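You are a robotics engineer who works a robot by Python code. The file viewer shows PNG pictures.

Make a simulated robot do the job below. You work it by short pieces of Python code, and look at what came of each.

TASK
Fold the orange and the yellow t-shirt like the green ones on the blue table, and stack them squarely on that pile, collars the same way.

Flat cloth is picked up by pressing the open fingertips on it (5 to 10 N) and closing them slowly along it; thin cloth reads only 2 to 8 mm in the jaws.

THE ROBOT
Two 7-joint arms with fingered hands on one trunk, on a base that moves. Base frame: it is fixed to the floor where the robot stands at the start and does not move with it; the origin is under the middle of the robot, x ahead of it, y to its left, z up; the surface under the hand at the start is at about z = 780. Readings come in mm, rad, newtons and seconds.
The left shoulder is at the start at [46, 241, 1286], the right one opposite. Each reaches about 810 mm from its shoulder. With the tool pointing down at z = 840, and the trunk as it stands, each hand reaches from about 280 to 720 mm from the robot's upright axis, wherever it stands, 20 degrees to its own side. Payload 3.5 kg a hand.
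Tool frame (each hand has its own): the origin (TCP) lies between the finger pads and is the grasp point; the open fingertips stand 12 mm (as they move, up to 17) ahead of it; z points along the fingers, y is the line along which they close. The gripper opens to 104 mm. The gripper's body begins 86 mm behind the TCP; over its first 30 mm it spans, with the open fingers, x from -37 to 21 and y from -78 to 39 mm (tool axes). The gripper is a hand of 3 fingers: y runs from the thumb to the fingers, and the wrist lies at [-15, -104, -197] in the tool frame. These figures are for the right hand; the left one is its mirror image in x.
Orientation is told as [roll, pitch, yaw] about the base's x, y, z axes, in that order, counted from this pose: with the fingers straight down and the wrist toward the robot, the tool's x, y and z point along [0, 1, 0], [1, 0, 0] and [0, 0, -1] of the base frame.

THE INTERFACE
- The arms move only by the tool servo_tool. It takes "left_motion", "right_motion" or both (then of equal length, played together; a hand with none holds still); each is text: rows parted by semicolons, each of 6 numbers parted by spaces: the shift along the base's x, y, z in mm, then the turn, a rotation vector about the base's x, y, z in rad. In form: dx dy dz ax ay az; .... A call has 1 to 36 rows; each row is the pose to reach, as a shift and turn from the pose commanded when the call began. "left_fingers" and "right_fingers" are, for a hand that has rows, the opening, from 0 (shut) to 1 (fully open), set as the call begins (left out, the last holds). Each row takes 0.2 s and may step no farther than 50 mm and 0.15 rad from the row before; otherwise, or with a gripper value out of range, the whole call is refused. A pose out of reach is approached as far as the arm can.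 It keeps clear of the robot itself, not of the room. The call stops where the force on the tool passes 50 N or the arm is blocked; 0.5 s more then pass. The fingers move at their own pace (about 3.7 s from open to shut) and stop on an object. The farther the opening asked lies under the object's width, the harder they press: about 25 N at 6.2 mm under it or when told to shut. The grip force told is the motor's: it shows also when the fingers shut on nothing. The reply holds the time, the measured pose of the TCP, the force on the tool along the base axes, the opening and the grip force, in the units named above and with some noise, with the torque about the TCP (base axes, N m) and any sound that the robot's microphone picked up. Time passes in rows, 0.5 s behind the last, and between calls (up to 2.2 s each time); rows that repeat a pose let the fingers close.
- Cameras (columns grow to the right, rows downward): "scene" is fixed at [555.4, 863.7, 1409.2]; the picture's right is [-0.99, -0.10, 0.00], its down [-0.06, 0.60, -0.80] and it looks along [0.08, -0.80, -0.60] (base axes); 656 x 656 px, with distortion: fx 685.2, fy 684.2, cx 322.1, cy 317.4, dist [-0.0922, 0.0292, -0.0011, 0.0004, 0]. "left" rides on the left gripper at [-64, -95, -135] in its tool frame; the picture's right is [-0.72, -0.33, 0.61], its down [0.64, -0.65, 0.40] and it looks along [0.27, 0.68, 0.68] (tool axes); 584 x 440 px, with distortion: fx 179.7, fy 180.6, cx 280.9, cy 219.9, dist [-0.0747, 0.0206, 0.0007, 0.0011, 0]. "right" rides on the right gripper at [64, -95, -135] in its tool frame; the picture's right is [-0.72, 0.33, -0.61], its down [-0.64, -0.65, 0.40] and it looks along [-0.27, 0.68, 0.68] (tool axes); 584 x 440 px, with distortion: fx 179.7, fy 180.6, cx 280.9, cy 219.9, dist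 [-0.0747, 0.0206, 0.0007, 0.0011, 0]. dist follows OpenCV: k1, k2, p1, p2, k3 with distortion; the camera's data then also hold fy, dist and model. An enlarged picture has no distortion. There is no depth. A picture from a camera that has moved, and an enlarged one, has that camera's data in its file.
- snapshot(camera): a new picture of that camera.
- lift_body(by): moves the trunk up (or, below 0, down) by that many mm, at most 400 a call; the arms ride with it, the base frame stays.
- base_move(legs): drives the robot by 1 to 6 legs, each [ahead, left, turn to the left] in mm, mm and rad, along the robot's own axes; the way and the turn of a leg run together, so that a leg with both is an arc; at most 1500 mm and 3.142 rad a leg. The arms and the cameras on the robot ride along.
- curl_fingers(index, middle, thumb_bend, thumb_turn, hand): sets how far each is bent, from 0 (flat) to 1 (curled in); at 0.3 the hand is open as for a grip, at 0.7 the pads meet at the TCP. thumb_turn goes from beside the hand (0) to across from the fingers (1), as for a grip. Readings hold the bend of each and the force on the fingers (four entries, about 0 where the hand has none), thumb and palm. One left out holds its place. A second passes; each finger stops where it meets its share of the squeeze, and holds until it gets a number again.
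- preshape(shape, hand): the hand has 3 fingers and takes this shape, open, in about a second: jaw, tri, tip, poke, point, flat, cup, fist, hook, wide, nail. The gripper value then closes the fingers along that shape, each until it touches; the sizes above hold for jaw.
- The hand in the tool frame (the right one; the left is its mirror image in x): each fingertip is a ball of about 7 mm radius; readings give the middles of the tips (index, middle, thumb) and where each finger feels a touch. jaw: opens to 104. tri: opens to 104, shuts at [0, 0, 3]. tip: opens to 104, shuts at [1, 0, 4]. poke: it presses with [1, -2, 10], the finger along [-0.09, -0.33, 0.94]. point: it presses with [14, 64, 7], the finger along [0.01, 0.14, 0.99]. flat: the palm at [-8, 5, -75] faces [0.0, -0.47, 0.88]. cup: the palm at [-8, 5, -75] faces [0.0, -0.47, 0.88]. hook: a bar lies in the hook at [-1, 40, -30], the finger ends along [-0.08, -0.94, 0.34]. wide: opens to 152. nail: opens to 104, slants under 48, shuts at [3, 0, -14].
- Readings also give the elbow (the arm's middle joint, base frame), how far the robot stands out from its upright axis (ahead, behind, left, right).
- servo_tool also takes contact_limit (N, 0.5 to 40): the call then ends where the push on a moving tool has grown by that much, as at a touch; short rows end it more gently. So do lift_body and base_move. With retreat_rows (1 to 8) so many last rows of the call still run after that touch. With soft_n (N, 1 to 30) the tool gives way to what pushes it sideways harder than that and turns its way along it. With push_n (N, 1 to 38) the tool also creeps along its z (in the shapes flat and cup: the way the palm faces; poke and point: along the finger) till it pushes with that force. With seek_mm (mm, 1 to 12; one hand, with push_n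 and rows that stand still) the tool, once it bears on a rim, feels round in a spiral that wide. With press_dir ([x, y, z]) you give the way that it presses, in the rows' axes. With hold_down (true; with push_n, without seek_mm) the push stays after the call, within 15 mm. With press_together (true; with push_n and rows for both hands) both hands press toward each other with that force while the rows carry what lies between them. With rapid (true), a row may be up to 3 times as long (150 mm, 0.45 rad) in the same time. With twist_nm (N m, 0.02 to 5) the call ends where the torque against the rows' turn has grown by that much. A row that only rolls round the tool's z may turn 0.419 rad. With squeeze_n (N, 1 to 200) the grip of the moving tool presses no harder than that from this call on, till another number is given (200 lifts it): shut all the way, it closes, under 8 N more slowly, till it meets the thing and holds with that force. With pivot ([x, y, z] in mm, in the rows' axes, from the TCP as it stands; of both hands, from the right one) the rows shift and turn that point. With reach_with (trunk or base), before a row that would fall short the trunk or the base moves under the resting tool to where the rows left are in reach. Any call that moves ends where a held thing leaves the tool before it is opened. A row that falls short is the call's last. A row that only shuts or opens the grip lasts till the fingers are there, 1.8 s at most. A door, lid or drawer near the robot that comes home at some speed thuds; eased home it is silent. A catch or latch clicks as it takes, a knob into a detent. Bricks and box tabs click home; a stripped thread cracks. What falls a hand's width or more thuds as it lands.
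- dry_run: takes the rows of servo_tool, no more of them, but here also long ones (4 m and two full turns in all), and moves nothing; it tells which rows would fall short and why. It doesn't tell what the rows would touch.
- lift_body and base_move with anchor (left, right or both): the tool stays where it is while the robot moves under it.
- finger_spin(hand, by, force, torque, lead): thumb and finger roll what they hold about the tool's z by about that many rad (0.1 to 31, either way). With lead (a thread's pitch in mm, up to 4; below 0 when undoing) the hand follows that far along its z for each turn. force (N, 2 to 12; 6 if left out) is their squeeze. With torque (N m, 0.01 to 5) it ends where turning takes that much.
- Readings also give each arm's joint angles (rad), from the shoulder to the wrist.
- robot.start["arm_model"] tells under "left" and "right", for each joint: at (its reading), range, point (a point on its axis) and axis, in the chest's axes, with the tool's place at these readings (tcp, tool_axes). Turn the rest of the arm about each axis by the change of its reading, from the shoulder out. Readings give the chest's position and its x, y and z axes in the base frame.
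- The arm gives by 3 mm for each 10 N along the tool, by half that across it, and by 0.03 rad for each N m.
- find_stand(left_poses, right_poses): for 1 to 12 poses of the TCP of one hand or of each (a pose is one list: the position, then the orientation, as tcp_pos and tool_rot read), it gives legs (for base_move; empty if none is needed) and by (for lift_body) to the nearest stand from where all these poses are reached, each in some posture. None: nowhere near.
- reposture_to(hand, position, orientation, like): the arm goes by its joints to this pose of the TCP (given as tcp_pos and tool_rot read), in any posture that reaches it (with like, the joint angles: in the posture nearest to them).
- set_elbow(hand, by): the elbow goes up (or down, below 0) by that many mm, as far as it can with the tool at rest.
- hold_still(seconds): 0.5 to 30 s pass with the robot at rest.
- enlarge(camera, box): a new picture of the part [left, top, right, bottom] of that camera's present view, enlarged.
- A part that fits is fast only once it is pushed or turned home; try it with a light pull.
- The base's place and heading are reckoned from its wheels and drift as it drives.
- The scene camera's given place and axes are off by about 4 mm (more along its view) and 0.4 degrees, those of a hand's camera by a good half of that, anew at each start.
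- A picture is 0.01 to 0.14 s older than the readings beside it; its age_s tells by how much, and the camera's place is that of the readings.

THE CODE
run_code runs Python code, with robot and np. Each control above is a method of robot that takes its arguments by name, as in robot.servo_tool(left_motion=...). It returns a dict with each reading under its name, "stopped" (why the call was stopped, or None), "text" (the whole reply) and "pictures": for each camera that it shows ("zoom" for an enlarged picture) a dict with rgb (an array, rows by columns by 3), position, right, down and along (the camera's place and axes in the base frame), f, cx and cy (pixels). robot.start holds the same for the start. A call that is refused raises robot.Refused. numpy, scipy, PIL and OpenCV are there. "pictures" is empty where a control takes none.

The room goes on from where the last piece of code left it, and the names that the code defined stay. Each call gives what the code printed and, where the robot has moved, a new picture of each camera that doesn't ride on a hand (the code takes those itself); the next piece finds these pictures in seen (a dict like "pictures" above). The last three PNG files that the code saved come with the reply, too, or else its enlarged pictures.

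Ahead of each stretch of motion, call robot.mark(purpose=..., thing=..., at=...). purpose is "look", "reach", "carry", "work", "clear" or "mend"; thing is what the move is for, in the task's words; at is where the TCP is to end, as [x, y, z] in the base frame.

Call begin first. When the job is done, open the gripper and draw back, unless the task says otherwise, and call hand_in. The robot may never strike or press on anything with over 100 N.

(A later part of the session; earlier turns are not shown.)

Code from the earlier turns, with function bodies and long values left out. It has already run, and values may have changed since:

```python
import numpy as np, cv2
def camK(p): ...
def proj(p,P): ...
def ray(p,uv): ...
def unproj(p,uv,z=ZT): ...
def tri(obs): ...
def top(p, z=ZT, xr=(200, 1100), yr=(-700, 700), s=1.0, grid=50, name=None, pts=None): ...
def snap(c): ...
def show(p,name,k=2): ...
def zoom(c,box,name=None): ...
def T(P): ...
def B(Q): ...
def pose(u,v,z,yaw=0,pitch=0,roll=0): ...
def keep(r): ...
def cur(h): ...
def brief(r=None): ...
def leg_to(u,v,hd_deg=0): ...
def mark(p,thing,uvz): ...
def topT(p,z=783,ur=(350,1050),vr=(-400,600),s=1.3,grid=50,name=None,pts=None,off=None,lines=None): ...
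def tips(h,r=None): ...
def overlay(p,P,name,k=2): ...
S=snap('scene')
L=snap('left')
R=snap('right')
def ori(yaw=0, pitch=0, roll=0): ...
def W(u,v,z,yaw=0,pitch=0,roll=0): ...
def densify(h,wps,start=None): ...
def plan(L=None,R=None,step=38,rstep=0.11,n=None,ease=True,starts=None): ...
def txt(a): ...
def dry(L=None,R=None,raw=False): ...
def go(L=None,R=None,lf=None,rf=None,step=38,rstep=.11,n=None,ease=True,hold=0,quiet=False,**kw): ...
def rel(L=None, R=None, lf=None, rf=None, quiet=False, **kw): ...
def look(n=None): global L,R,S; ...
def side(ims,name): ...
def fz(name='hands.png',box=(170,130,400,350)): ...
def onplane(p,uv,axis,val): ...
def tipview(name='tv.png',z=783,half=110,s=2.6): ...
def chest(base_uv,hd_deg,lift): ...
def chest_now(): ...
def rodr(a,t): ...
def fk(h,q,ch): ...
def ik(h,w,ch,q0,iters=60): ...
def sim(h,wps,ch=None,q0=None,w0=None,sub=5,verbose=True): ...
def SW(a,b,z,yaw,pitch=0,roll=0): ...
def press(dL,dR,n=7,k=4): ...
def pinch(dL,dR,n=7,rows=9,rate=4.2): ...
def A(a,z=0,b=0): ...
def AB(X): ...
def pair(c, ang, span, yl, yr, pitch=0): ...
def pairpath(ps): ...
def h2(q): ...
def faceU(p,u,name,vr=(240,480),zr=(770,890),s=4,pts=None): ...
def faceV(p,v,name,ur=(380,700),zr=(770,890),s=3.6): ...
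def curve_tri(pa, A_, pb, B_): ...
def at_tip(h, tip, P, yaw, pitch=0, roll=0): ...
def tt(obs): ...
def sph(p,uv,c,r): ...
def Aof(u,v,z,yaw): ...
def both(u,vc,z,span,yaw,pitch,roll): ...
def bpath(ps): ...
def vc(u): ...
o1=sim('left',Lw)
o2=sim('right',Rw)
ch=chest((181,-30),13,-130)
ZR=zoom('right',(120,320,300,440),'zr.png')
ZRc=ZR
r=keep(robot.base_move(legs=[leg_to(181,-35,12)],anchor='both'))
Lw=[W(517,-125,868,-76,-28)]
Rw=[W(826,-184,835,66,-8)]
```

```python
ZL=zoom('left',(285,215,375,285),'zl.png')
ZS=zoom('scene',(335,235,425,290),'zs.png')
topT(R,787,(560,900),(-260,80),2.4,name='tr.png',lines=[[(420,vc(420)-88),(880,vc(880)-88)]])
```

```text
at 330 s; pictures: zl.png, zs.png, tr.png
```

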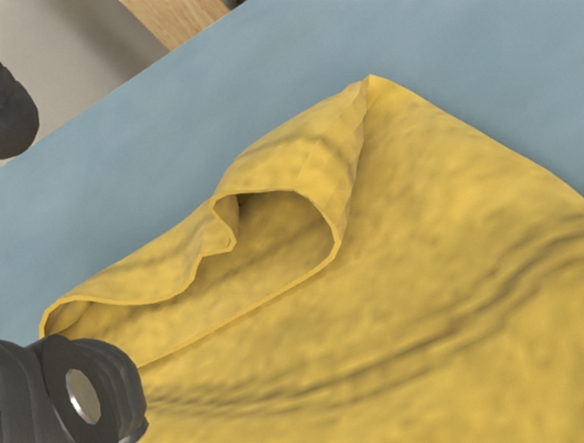

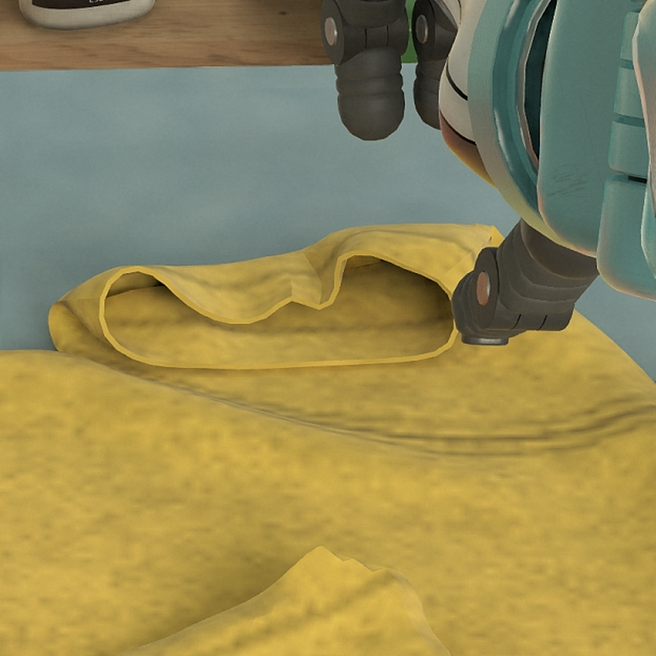

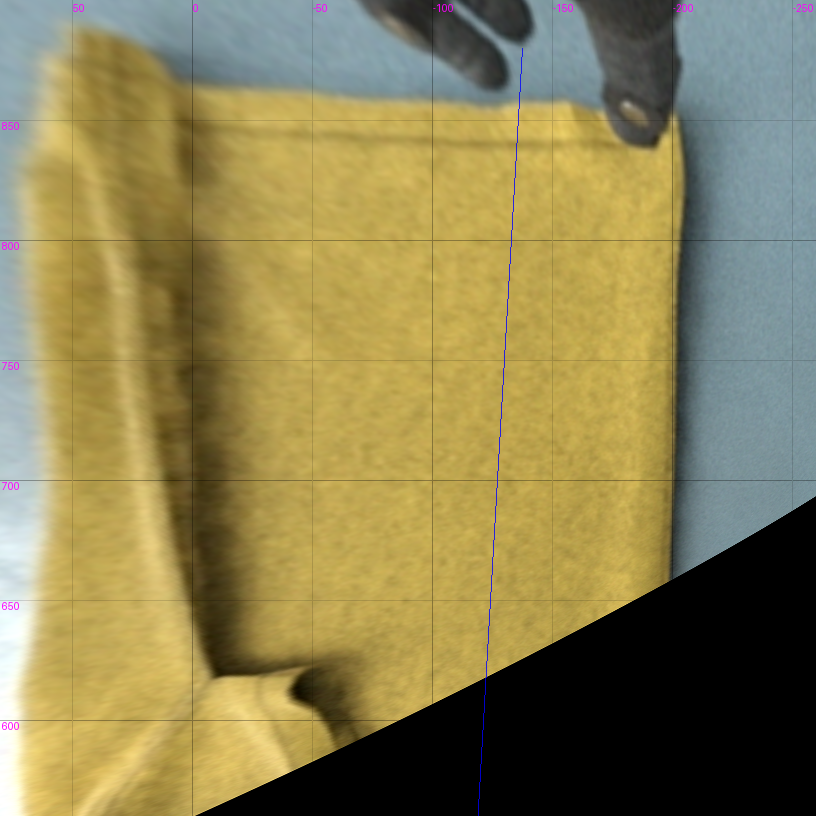

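```python
print('scene+left')
tt([(ZL,(216,200)),(ZS,(346,257))]); tt([(ZL,(295,193)),(ZS,(425,275))]); tt([(ZL,(338,245)),(ZS,(455,330))]); tt([(ZL,(232,247)),(ZS,(323,305))]); tt([(ZL,(372,76)),(ZS,(494,227))])
print('right+left')
curve_tri(ZRc,[(260,163),(292,187),(330,191),(368,199)],ZL,[(338,250),(330,222),(295,192),(255,193),(216,200),(215,215),(232,247)])
curve_tri(ZRc,[(300,153),(350,140),(400,127)],ZL,[(338,250),(330,260),(270,297),(200,338),(140,370)])
```

```text
scene+left
[ 530.  -208.2  803.4] [1.2 1.2]
[ 511.7 -203.4  799.4] [2.6 2.6]
[ 506.  -187.4  794. ] [2.9 2.9]
[ 534.9 -205.8  791.5] [1.5 1.5]
[ 490.6 -239.2  791.8] [1.3 1.3]
right+left
(260, 163) [ 506. -191.  795.] 0.0 [326. 219.]
(292, 187) [ 511. -199.  801.] 0.0 [286. 192.]
(330, 191) [ 521. -202.  803.] 0.1 [244. 195.]
(368, 199) [ 533. -206.  801.] 1.1 [215. 215.]
(300, 153) [ 523. -189.  785.] 0.1 [289. 285.]
(350, 140) [ 540. -188.  785.] 0.1 [229. 321.]
(400, 127) [ 560. -187.  785.] 0.1 [164. 357.]
at 330 s; pictures: none, as the robot has not moved
```

```python
th=[0.3,-25.7,3.3]
Lw=[at_tip('left',th,(522,-172,800),-84,-41),at_tip('left',th,(521,-192,794.5),-84,-42),at_tip('left',th,(519,-211,793.8),-84,-42)]
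rt=[0.1,-22.9,3.4]
Rw=[at_tip('right',rt,(826,-202,818),72,-2),at_tip('right',rt,(826,-202,807),75,0),at_tip('right',rt,(826,-202,801),75,0)]
sim('left',Lw);sim('right',Rw);dry(Lw,Rw)
mark('reach','right hem corner and right sleeve of the yellow t-shirt',T(Lw[-1][0]))
go(Lw,Rw,step=16,rstep=.09,hold=1)
print(T(tips('left')).round(1),T(tips('right')).round(1))
look()
ZL=zoom('left',(235,205,355,325),'zl.png')
ZR=zoom('right',(200,200,340,330),'zr.png')
```

```text
left [ 524. -189.  819.] err 0/0.00 worst 0 q [ 1.1   0.12 -1.74  1.58 -0.75  0.1   1.65] elb [439. 278. 972.] wr [517.  20. 900.]
left [ 522. -209.  814.] err 0/0.00 worst 0 q [ 1.05  0.07 -1.71  1.51 -0.76  0.12  1.62] elb [433. 259. 960.] wr [516.   1. 891.]
left [ 520. -228.  813.] err 0/0.00 worst 0 q [ 1.04  0.01 -1.72  1.47 -0.76  0.11  1.62] elb [435. 242. 959.] wr [514. -18. 890.]
right [ 833. -180.  822.] err 0/0.00 worst 0 q [ 1.23  0.79 -1.14  1.12  1.77 -1.01 -0.95] elb [ 557. -397. 1054.] wr [ 813. -291. 1016.]
right [ 832. -180.  810.] err 0/0.00 worst 0 q [ 1.24  0.75 -1.15  1.05  1.77 -1.05 -1.01] elb [ 562. -386. 1052.] wr [ 820. -285. 1008.]
right [ 832. -180.  804.] err 0/0.00 worst 0 q [ 1.23  0.74 -1.15  1.04  1.77 -1.04 -1.03] elb [ 562. -384. 1049.] wr [ 820. -285. 1002.]
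every row is in reach
t 332.4 stopped: None
  left uvz [ 520.9 -227.5  813.3] rpy [  0.2 -41.8 -84.1] F [0.6, 0.4, 0.7] w 35.9 gf 0.0 ff [0.1, 0.1, 0.0, 0.0, 0.0, 0.0] elb [437. 242. 963.]
     q [1.059, 0.005, -1.737, 1.47, -0.689, 0.093, 1.564] tips [[-6.1, 25.1, 3.2], [10.9, 26.0, 4.7], [0.3, -25.7, 3.3]]
  right uvz [ 832.4 -180.1  804.1] rpy [ 0.2 -0.  75.1] F [-0.4, 0.0, 0.4] w 30.3 gf 0.1 ff [0.1, 0.1, 0.1, 0.0, 0.1, 0.0] elb [ 563. -383. 1048.]
     q [1.227, 0.733, -1.14, 1.026, 1.766, -1.052, -1.035] tips [[6.8, 21.7, 4.4], [-10.6, 20.9, 4.3], [0.1, -22.9, 3.4]]
  base uv [181.9 -37.3] hdg 12.44 chest [ 239.  -22. 1159.] pitch 9.7 travel [-253.0, 501.0]
  > left joints allow a turn about the tool's z of: [1.745, -1.571]
  > right joints allow a turn about the tool's z of: [2.967, -0.349]
[[ 517.  -248.8  827.6]
 [ 534.  -248.7  827.2]
 [ 519.4 -210.6  793.7]] [[ 831.4 -157.4  799.7]
 [ 848.  -162.6  799.8]
 [ 826.5 -202.2  800.7]]
at 332 s; pictures: scene, zl.png, zr.png
```

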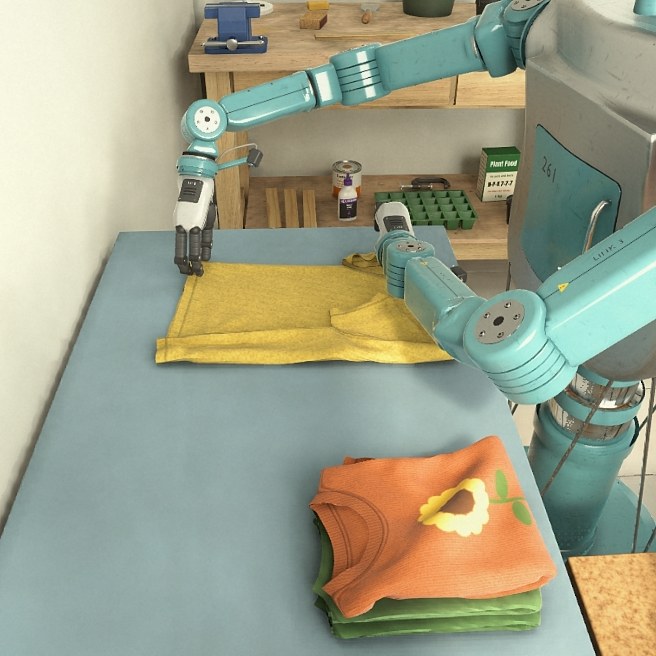

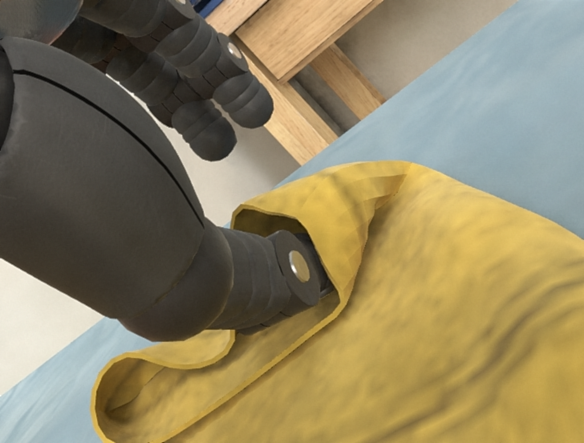

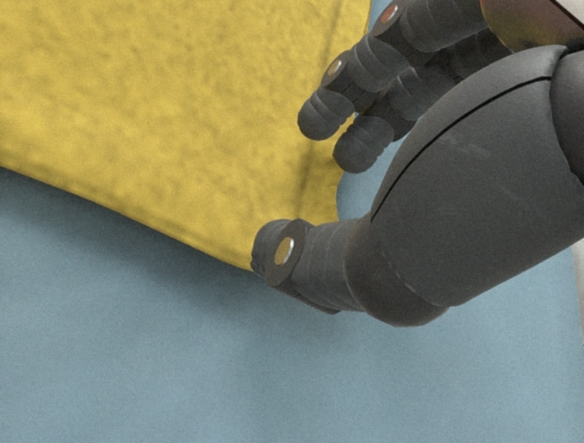

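```python
d=np.array([-1,10,-10.])
rel([d*min(1,i/6.5) for i in range(1,9)],None,lf=0,quiet=True)
press(None,[0,0,-11])
pinch(None,[3.5,13.5])
look()
ZL=zoom('left',(235,205,355,325),'zl.png')
ZR=zoom('right',(200,200,340,330),'zr.png')
```

```text
pressed [0.1, -0.3, 0.9] [-0.1, -1.9, 7.4] [ 519.4 -217.6  803.4] [ 832.6 -179.8  793.4] None
t 338.8 stopped: None
  left uvz [ 519.4 -217.6  803.5] rpy [  0.3 -41.8 -84.1] F [0.3, -0.4, 0.9] w 0.0 gf 25.5 ff [0.0, 0.0, 0.0, 0.1, 0.1, 0.2] elb [429. 249. 954.]
     q [1.023, 0.037, -1.714, 1.468, -0.7, 0.124, 1.532] tips [[-6.9, 5.3, 4.6], [10.5, -1.5, 4.0], [-0.9, -6.1, 4.6]]
  right uvz [ 836.4 -166.5  793.1] rpy [ 0.1 -0.2 75.1] F [0.4, -1.4, 6.2] w 0.0 gf 25.2 ff [0.1, 0.0, 0.0, 0.1, 0.1, 0.0] elb [ 567. -367. 1042.]
     q [1.22, 0.677, -1.134, 0.969, 1.751, -1.037, -1.052] tips [[6.8, 2.4, 3.8], [-9.4, 1.1, 2.8], [0.7, -7.8, 2.5]]
  base uv [181.9 -37.3] hdg 12.44 chest [ 239.  -22. 1159.] pitch 9.6 travel [-253.0, 501.0]
  > right joints allow a turn about the tool's z of: [2.967, -0.349]
at 339 s; pictures: scene, zl.png, zr.png
```

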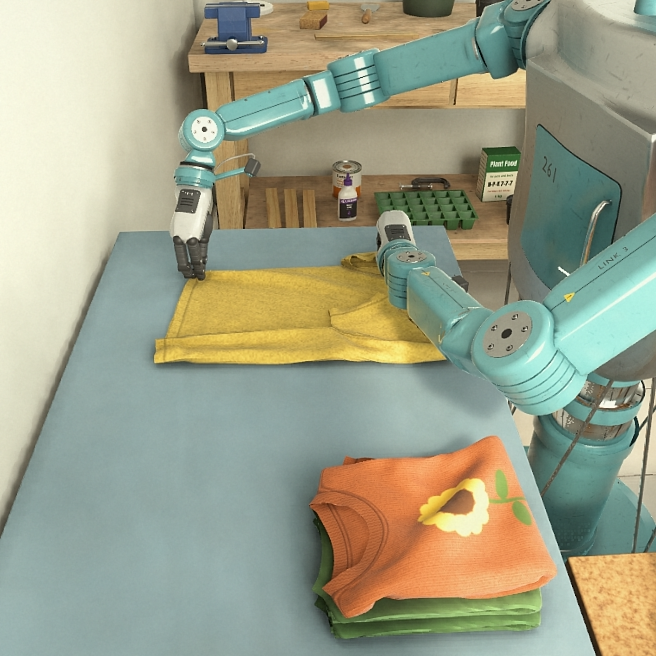

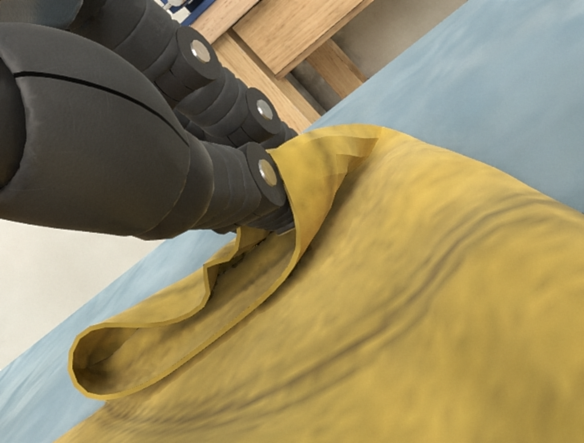

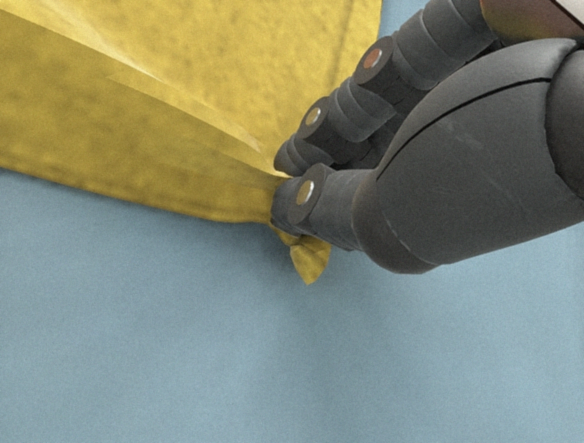

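```python
Lw=[W(521,-192,848,-84,-33),W(527,-135,886,-84,-27),W(533,-66,882,-84,-25),W(537,-12,852,-84,-26),W(540,19,824,-84,-28)]
Rw=[W(836.5,-162,805,75,0),W(837,-149,817,75,4),W(838,-131,823,75,10),W(839,-113,818,75,16),W(839.5,-101,809,75,19)]
sim('left',Lw);sim('right',Rw);dry(Lw,Rw)
```

```text
left [ 521. -192.  848.] err 0/0.00 worst 0 q [ 1.47  0.02 -1.99  1.7  -0.5  -0.11  1.77] elb [ 491.  260. 1066.] wr [516.   4. 957.]
left [ 527. -135.  886.] err 0/0.00 worst 0 q [ 1.75  0.12 -2.08  1.89 -0.37 -0.11  1.84] elb [ 498.  293. 1147.] wr [ 523.   48. 1014.]
left [533. -66. 882.] err 0/0.00 worst 0 q [ 1.78  0.32 -2.1   1.97 -0.42 -0.    1.81] elb [ 476.  352. 1152.] wr [ 529.  113. 1017.]
left [537. -12. 852.] err 0/0.00 worst 0 q [ 1.63  0.52 -2.05  1.95 -0.51  0.14  1.69] elb [ 442.  400. 1112.] wr [533. 169. 983.]
left [540.  19. 824.] err 0/0.00 worst 0 q [ 1.45  0.63 -1.94  1.87 -0.53  0.28  1.56] elb [ 412.  422. 1073.] wr [536. 204. 949.]
right [ 836. -162.  805.] err 0/0.00 worst 0 q [ 1.24  0.69 -1.14  1.01  1.74 -1.05 -1.01] elb [ 568. -370. 1047.] wr [ 824. -267. 1002.]
right [ 837. -149.  817.] err 0/0.00 worst 0 q [ 1.3   0.65 -1.19  1.02  1.67 -1.08 -0.9 ] elb [ 577. -358. 1057.] wr [ 828. -240. 1021.]
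right [ 838. -131.  823.] err 0/0.00 worst 0 q [ 1.37  0.57 -1.26  0.97  1.59 -1.14 -0.81] elb [ 589. -332. 1068.] wr [ 835. -201. 1035.]
right [ 839. -113.  818.] err 0/0.00 worst 0 q [ 1.42  0.45 -1.32  0.86  1.53 -1.19 -0.76] elb [ 599. -296. 1074.] wr [ 842. -161. 1037.]
right [ 839. -101.  809.] err 0/0.00 worst 0 q [ 1.43  0.36 -1.34  0.75  1.51 -1.21 -0.77] elb [ 602. -270. 1074.] wr [ 845. -138. 1030.]
every row is in reach
at 339 s; pictures: scene
```

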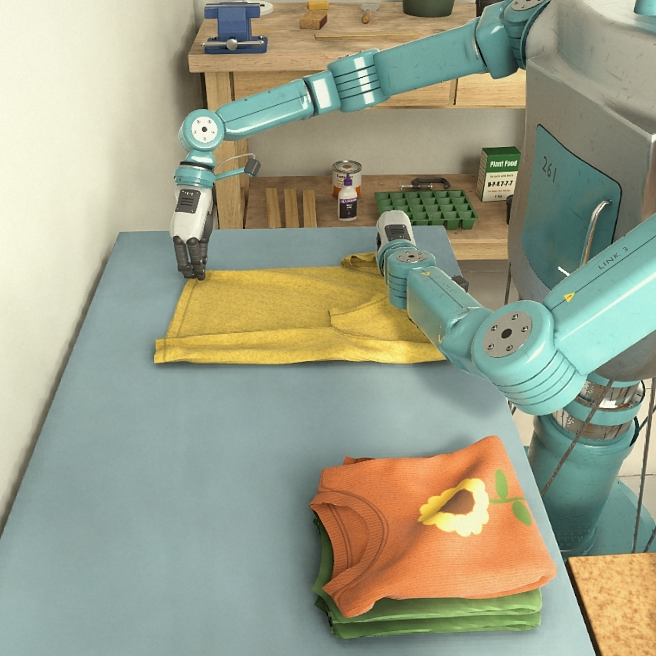

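```python
mark('work','right side of the yellow t-shirt',(540,19,824))
go(Lw,Rw,step=20,rstep=.07,hold=1)
look(); topT(S,789,(400,950),(-300,220),1.7,name='top.png',lines=[[(420,vc(420)+s*89),(880,vc(880)+s*89)] for s in (1,-1)],off=None); show(L,'l.png',2)
topT(R,790,(560,900),(-260,80),2.4,name='tr.png',lines=[[(420,vc(420)-88),(880,vc(880)-88)]])
```

```text
t 343.0 stopped: None
  left uvz [540.5  19.6 823.7] rpy [ -0.5 -27.7 -83.9] F [0.3, -0.2, 0.7] w 0.0 gf 25.4 ff [0.0, 0.0, 0.1, 0.0, 0.0, 0.0] elb [ 412.  422. 1073.]
     q [1.456, 0.627, -1.934, 1.873, -0.56, 0.29, 1.597] tips [[-8.7, 5.6, 5.3], [10.5, -1.5, 4.0], [-0.1, -6.4, 3.5]]
  right uvz [ 838.6 -101.4  805.5] rpy [-0.2 19.3 75.1] F [-0.3, -0.4, 0.3] w 0.0 gf 25.3 ff [0.0, 0.0, 0.0, 0.0, 0.0, 0.0] elb [ 602. -270. 1070.]
     q [1.419, 0.363, -1.323, 0.759, 1.482, -1.211, -0.763] tips [[7.3, 2.9, 3.6], [-7.9, 1.3, 3.6], [-0.1, -7.1, 2.7]]
  base uv [181.9 -37.3] hdg 12.44 chest [ 239.  -22. 1159.] pitch 9.7 travel [-253.0, 501.0]
  > left joints allow a turn about the tool's z of: [4.538, -2.967]
  > right joints allow a turn about the tool's z of: [2.269, -0.175]
at 343 s; pictures: scene, top.png, l.png, tr.png
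```

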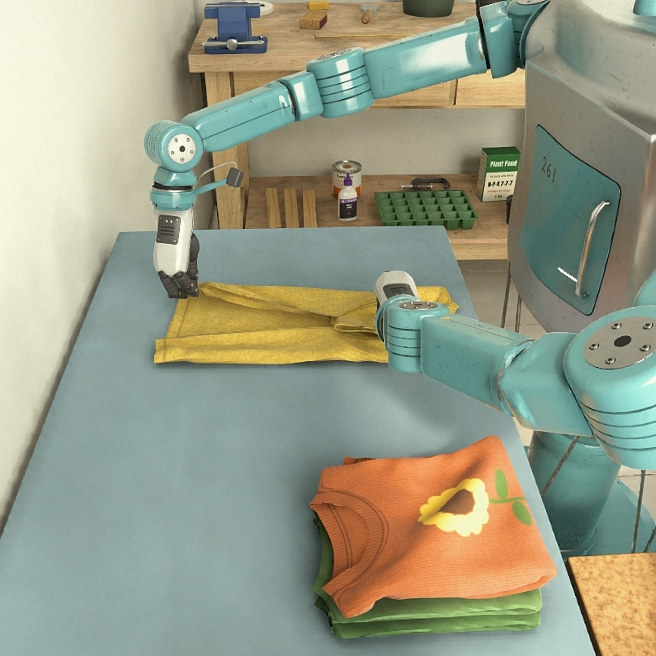

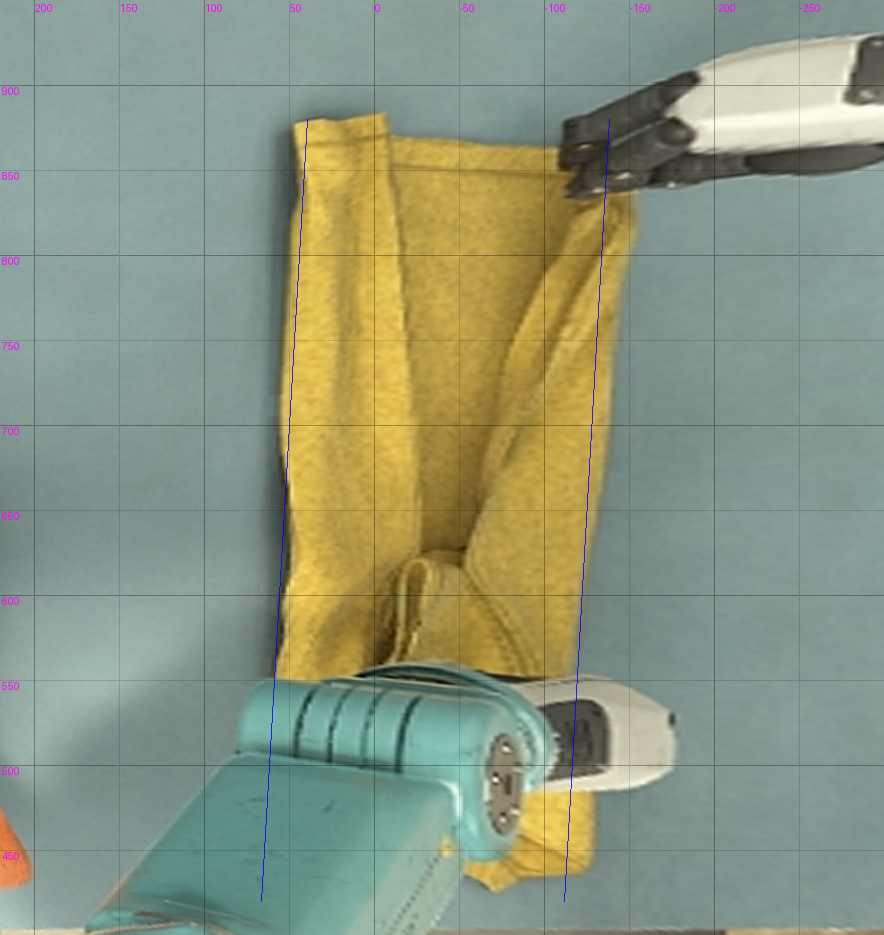

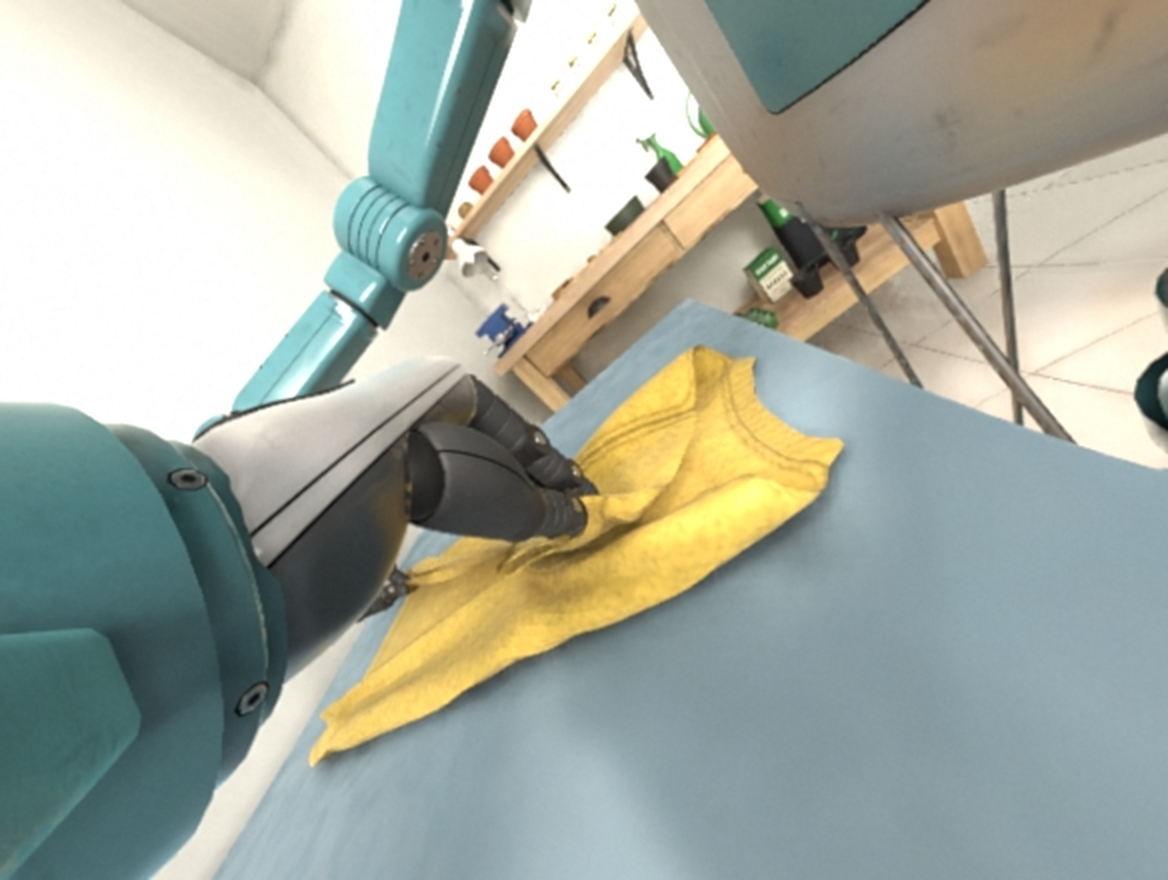

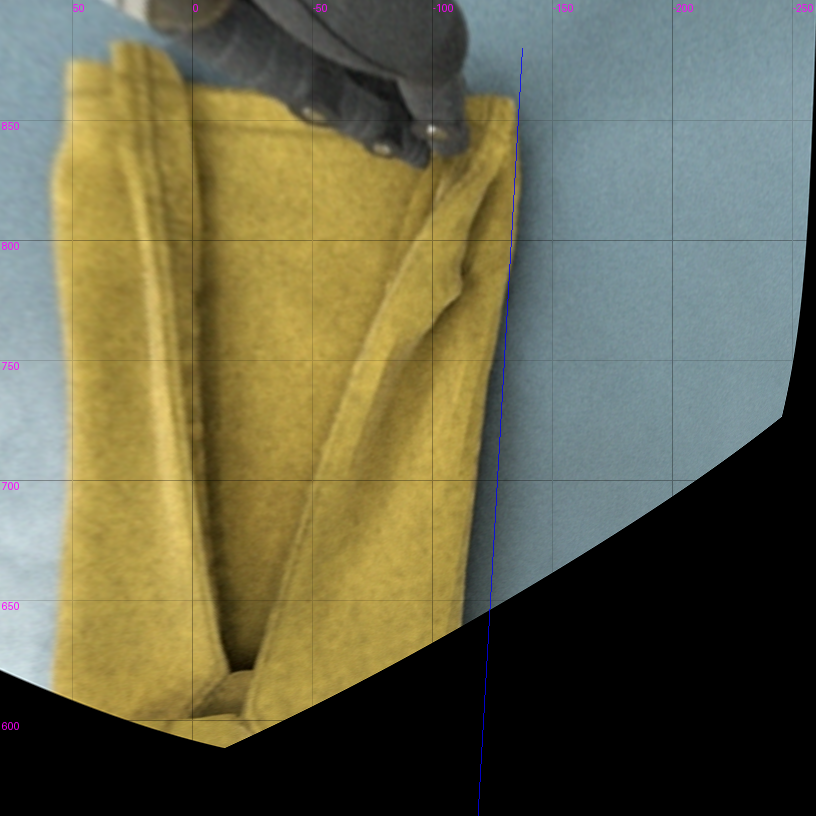

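```python
mark('work','right side of the yellow t-shirt',(842,-30,806))
go([W(539,5,821,-84,-28)],[W(840,-84,805,75,3)],lf=.3,rf=.28,n=6,ease=False,quiet=True)
Rw=[W(840,-64,804,75,-9),W(841,-30,806,75,-18),W(841,-20,816,73,-19),W(835,-20,852,62,-18)]
Lw=[W(539,13,826,-84,-28),W(539,30,842,-82,-27),W(538,40,862,-76,-25),W(532,45,895,-64,-20)]
dry(Lw,Rw)
go(Lw,Rw,step=11,rstep=.08,hold=1)
look(); topT(S,789,(400,950),(-300,220),1.7,name='top.png',lines=[[(420,vc(420)+s*89),(880,vc(880)+s*89)] for s in (1,-1)],off=None); show(L,'l.png',2)
topT(R,790,(560,900),(-260,80),2.4,name='tr.png',lines=[[(420,vc(420)-88),(880,vc(880)-88)]])
```

```text
every row is in reach
t 348.5 stopped: None
  left uvz [532.2  45.7 894.8] rpy [  0.  -19.9 -63.7] F [0.3, 0.6, -0.4] w 32.6 gf 0.1 ff [0.0, 0.0, 0.0, 0.1, 0.0, 0.0] elb [ 426.  416. 1217.]
     q [2.056, 0.569, -2.381, 2.306, -0.347, -0.311, 1.894] tips [[-5.9, 23.8, 4.4], [11.2, 22.9, 4.4], [-0.2, -24.6, 2.6]]
  right uvz [834.7 -19.8 852.3] rpy [  0.4 -18.5  61.7] F [0.2, 0.2, -0.6] w 28.7 gf 0.0 ff [0.0, 0.0, 0.0, 0.0, 0.0, 0.1] elb [ 567. -358. 1031.]
     q [1.196, 0.642, -1.166, 1.335, 1.506, -0.602, -0.44] tips [[5.5, 21.5, 3.4], [-11.1, 22.1, 3.9], [0.7, -21.6, 2.3]]
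  base uv [181.9 -37.3] hdg 12.44 chest [ 240.  -22. 1158.] pitch 9.7 travel [-253.0, 501.0]
  > left joints allow a turn about the tool's z of: [5.236, -2.269]
  > right joints allow a turn about the tool's z of: [0.0, -0.873]
at 349 s; pictures: scene, top.png, l.png, tr.png
```

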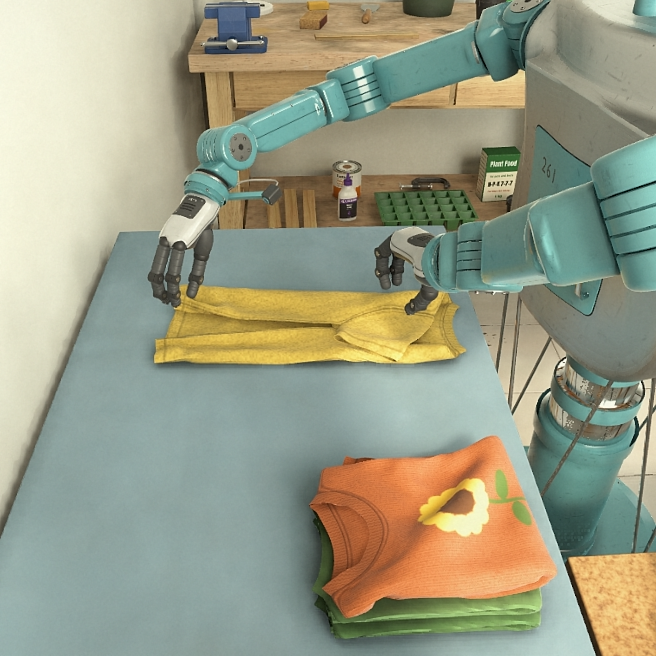

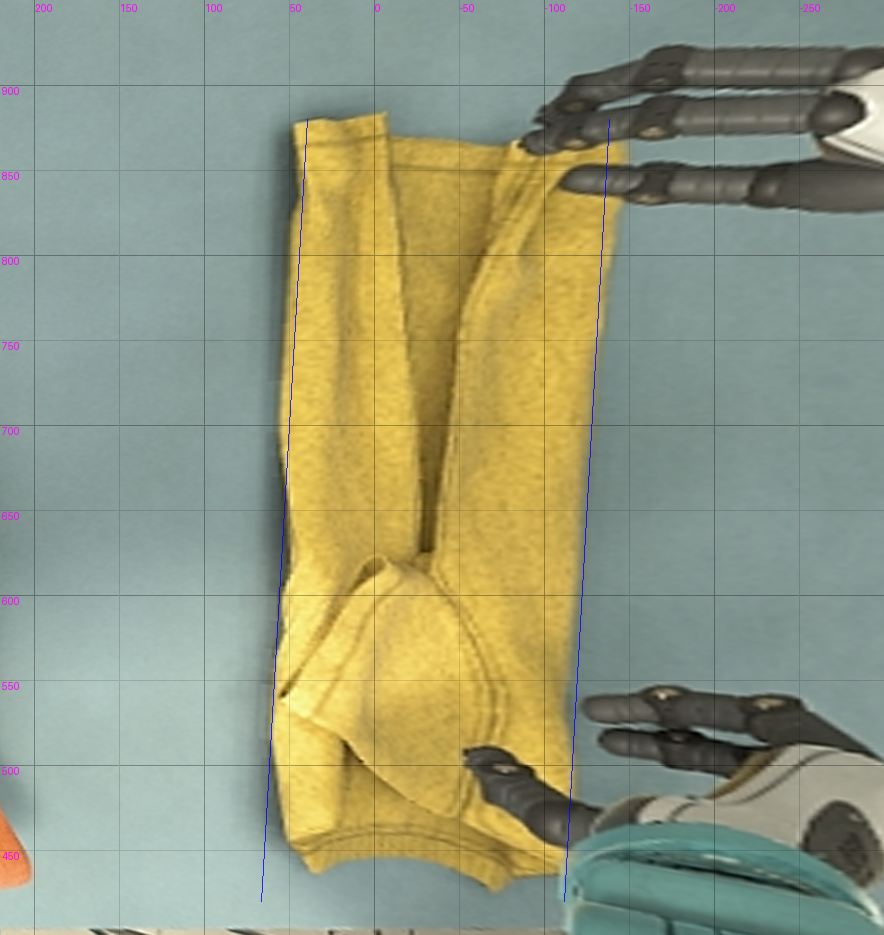

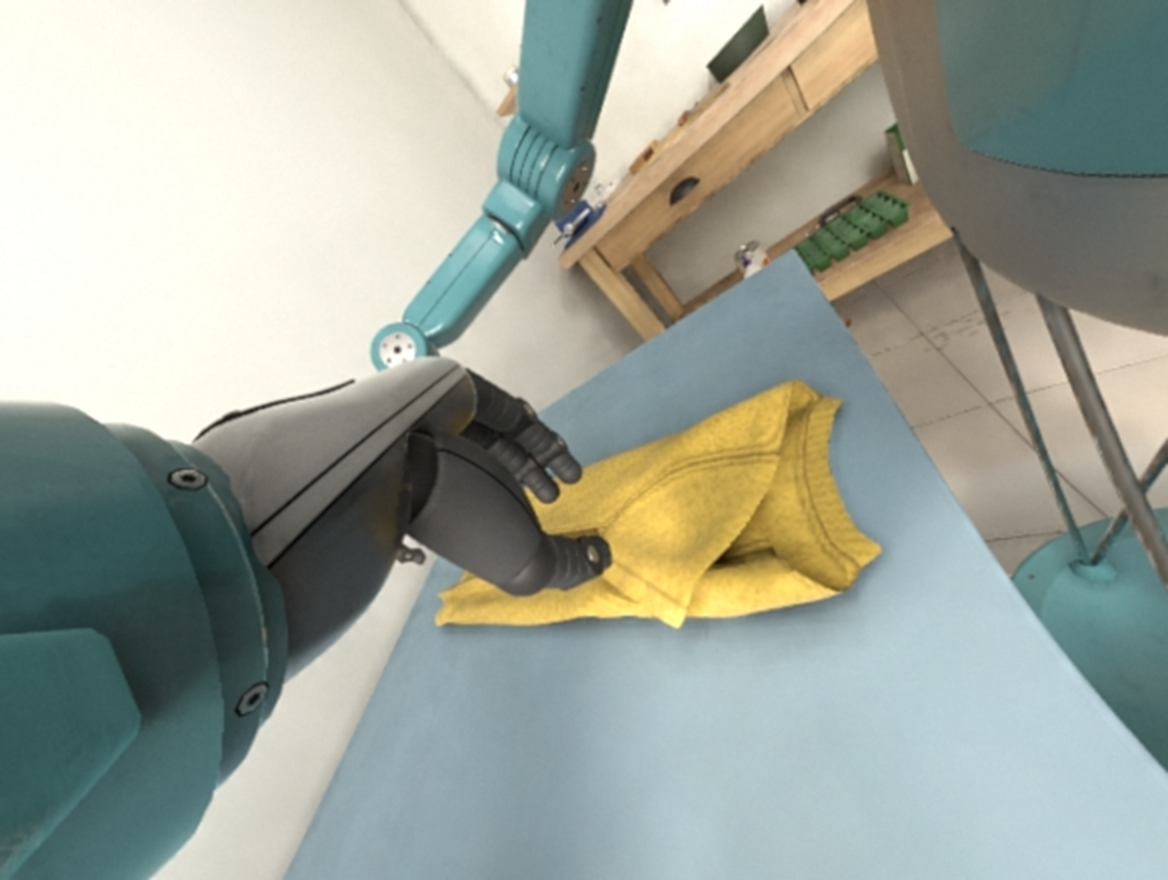

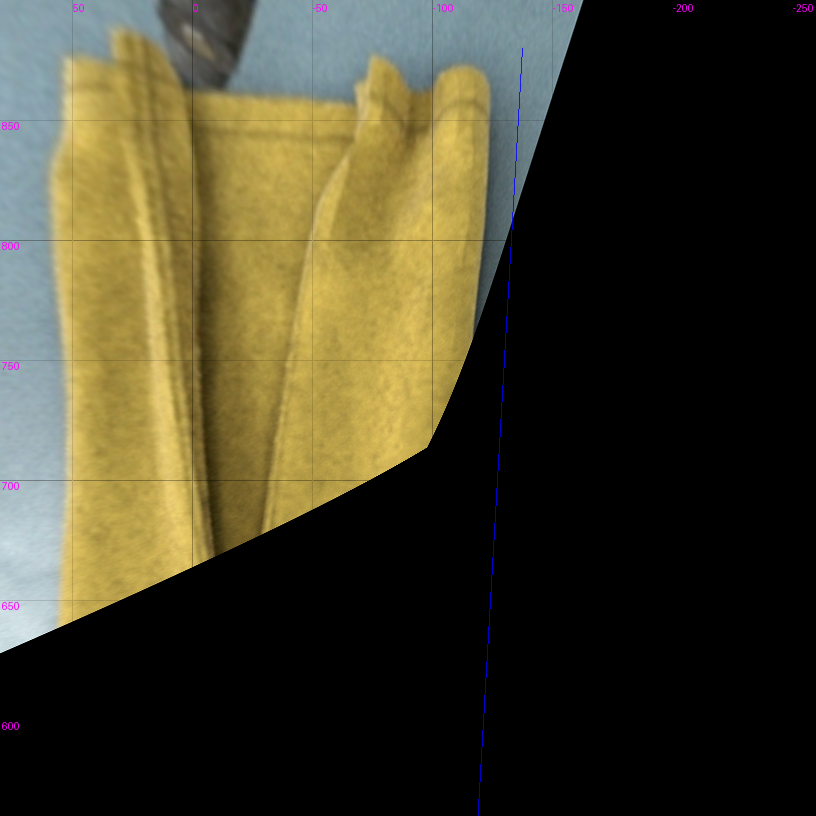

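```python
mark('reach','shoulder corners of the yellow t-shirt',(470,36,850))
r=keep(robot.base_move(legs=[leg_to(85,-8,-3)])); brief(r)
Lw=[W(455,15,885,-50,-12),W(472,40,860,-21,-3)]
Rw=[W(590,-140,890,32,-12),W(466,-86,860,15,-3)]
sim('left',Lw);sim('right',Rw);dry(Lw,Rw)
```

```text
t 350.1 stopped: None
  left uvz [443.7 -22.9 895.1] rpy [  0.  -19.9 -79.3] F [0.1, 0.3, 0.0] w 32.6 gf 0.1 ff [0.0, 0.1, 0.0, 0.0, 0.0, 0.0] elb [ 440.  362. 1218.]
     q [2.056, 0.567, -2.381, 2.306, -0.346, -0.312, 1.892] tips [[-5.9, 23.8, 4.4], [11.2, 22.9, 4.4], [-0.2, -24.6, 2.6]]
  right uvz [ 718.3 -165.9  852.3] rpy [  0.4 -18.5  46.3] F [-0.1, 0.3, -0.1] w 28.7 gf 0.0 ff [0.0, 0.1, 0.0, 0.0, 0.1, 0.1] elb [ 371. -421. 1031.]
     q [1.196, 0.641, -1.166, 1.333, 1.508, -0.602, -0.442] tips [[5.5, 21.5, 3.4], [-11.1, 22.1, 3.9], [0.7, -21.6, 2.3]]
  base uv [85.6 -5.6] hdg -2.86 chest [ 144.  -10. 1158.] pitch 9.7 travel [-252.0, 502.0]
left [455.  15. 885.] err 0/0.00 worst 0 q [ 2.16  0.42 -2.47  2.49  0.06 -0.87  2.  ] elb [ 447.  324. 1249.] wr [ 375.  134. 1056.]
left [472.  40. 860.] err 0/0.00 worst 0 q [ 2.1   0.29 -2.37  2.42  0.51 -1.17  2.2 ] elb [ 461.  282. 1239.] wr [ 370.   95. 1052.]
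right [ 590. -140.  890.] err 0/0.00 worst 0 q [ 1.14  0.84 -1.19  2.1   0.69 -0.98  0.68] elb [ 330. -466. 1038.] wr [ 477. -229. 1061.]
right [466. -86. 860.] err 0/0.00 worst 0 q [ 0.99  0.57 -1.31  2.41  0.33 -1.68  1.2 ] elb [ 348. -400.  978.] wr [ 359. -130. 1052.]
every row is in reach
at 350 s; pictures: scene
```

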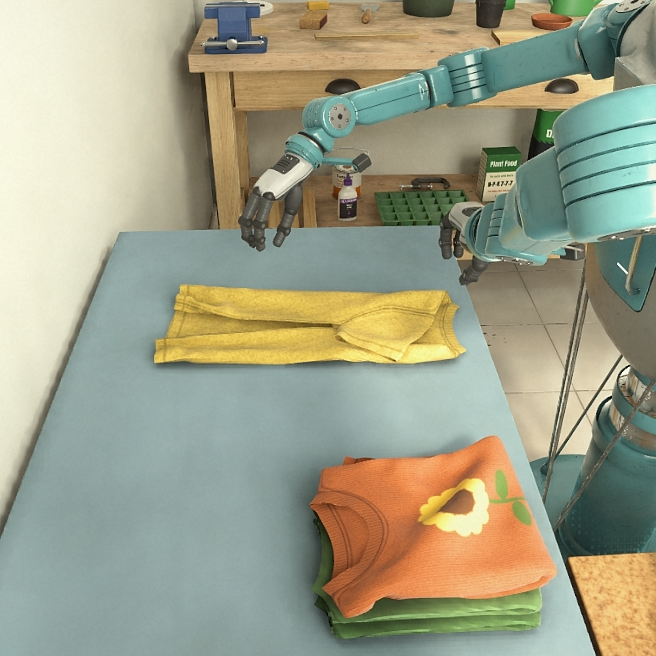

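```python
look(); S0,L0,R0=S,L,R
ZS0=zoom('scene',(300,265,480,385),'zs.png')
ln=[[(420,vc(420)+s*89),(880,vc(880)+s*89)] for s in (1,-1)]
topT(L,795,(400,900),(-180,120),1.9,name='tl.png',lines=ln)
topT(R,795,(400,900),(-180,120),1.9,name='tr.png',lines=ln)
print(T(L['position']),T(R['position']))
```

```text
[354.65532088  99.59981614 990.2       ] [ 580.90983273 -219.02152004  950.7       ]
at 350 s; pictures: zs.png, tl.png, tr.png
```

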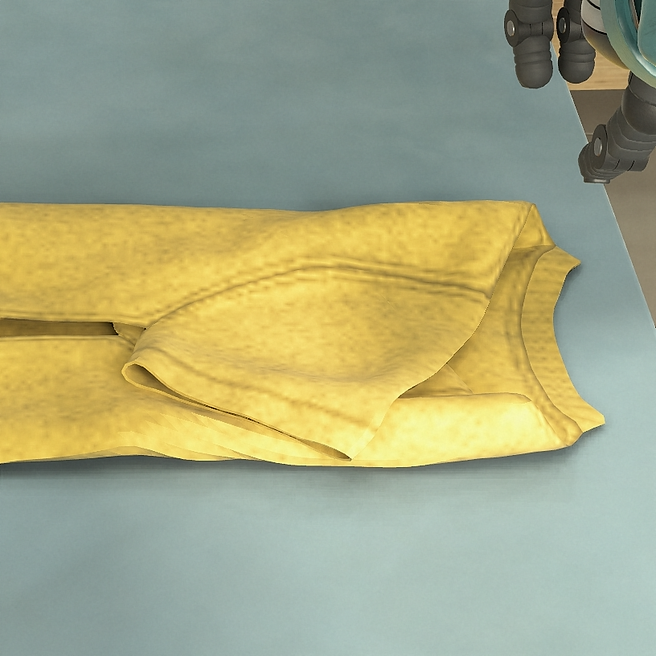

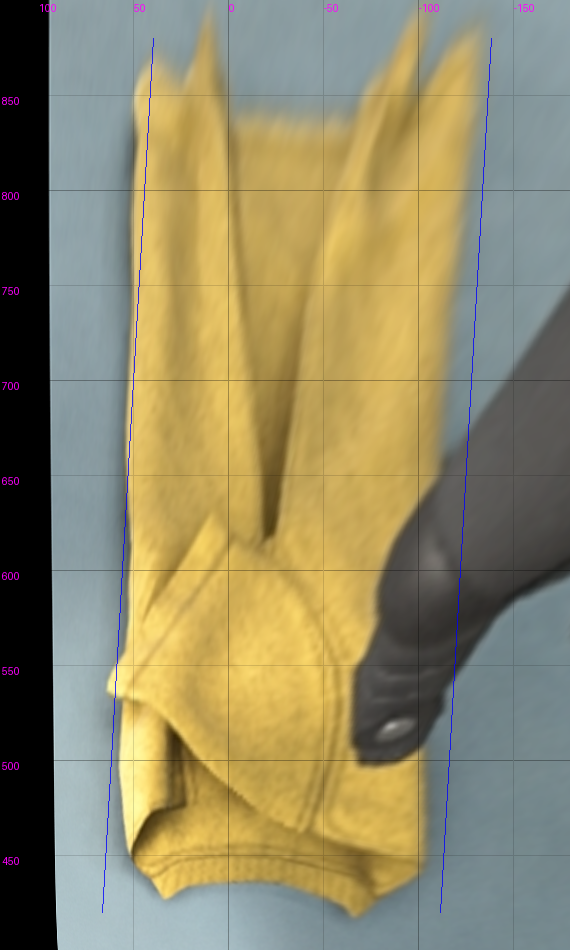

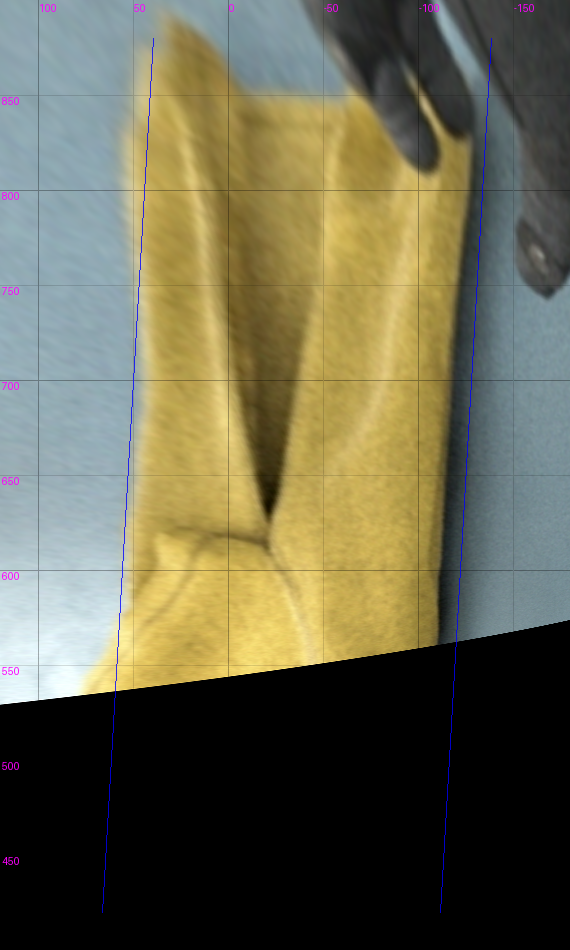

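```python
lt=[0,-24.6,2.8]; rt=[0,-24.6,2.8]
Lw=[W(455,15,885,-52,-12),at_tip('left',lt,(463,45,845),-24,-2)]
Rw=[W(590,-140,890,34,-12),at_tip('right',rt,(452,-91,845),20,-2)]
sim('left',Lw);sim('right',Rw);dry(Lw,Rw)
go(Lw,Rw,lf=.32,rf=.32,hold=1)
look()
topT(L,800,(400,640),(-130,90),3.6,name='tl.png',pts=T(tips('left')))
topT(R,800,(400,640),(-130,90),3.6,name='tr.png',pts=T(tips('right')))
print(T(L['position']),T(R['position']))
```

```text
left [455.  15. 885.] err 0/0.00 worst 0 q [ 2.17  0.43 -2.48  2.48  0.03 -0.83  1.99] elb [ 445.  327. 1250.] wr [ 379.  137. 1056.]
left [485.  35. 849.] err 0/0.00 worst 0 q [ 2.1   0.27 -2.41  2.35  0.49 -1.05  2.16] elb [ 462.  279. 1240.] wr [ 390.   94. 1042.]
right [ 590. -140.  890.] err 0/0.00 worst 0 q [ 1.15  0.85 -1.19  2.09  0.73 -0.95  0.64] elb [ 330. -468. 1041.] wr [ 480. -233. 1061.]
right [475. -83. 849.] err 0/0.00 worst 0 q [ 1.    0.6  -1.31  2.36  0.38 -1.56  1.12] elb [ 346. -407.  982.] wr [ 376. -135. 1042.]
every row is in reach
t 353.4 stopped: None
  left uvz [486.1  35.1 848.7] rpy [  0.2  -2.1 -24. ] F [0.2, 0.4, 0.0] w 34.2 gf 0.1 ff [0.0, 0.0, 0.1, 0.0, 0.0, 0.1] elb [ 461.  329. 1177.]
     q [1.88, 0.459, -2.182, 2.349, 0.515, -1.204, 1.871] tips [[-5.4, 24.0, 3.4], [11.8, 23.6, 3.7], [-0.6, -24.8, 2.8]]
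  right uvz [475.9 -82.9 848.6] rpy [ 0.  -2.  19.8] F [0.2, -0.2, 0.2] w 32.1 gf 0.0 ff [0.1, 0.0, 0.0, 0.1, 0.1, 0.0] elb [ 342. -404.  974.]
     q [0.965, 0.585, -1.271, 2.354, 0.367, -1.578, 1.082] tips [[6.2, 23.0, 4.3], [-11.2, 24.0, 4.5], [-0.2, -25.1, 3.8]]
  base uv [85.3 -5.5] hdg -2.86 chest [ 144.  -10. 1158.] pitch 9.7 travel [-252.0, 502.0]
  > left joints allow a turn about the tool's z of: [1.047, -1.571]
  > right joints allow a turn about the tool's z of: [0.524, -4.189]
[368.36183643  17.9409438  980.4       ] [360.88473955 -57.04300796 980.        ]
at 353 s; pictures: scene, tl.png, tr.png
```

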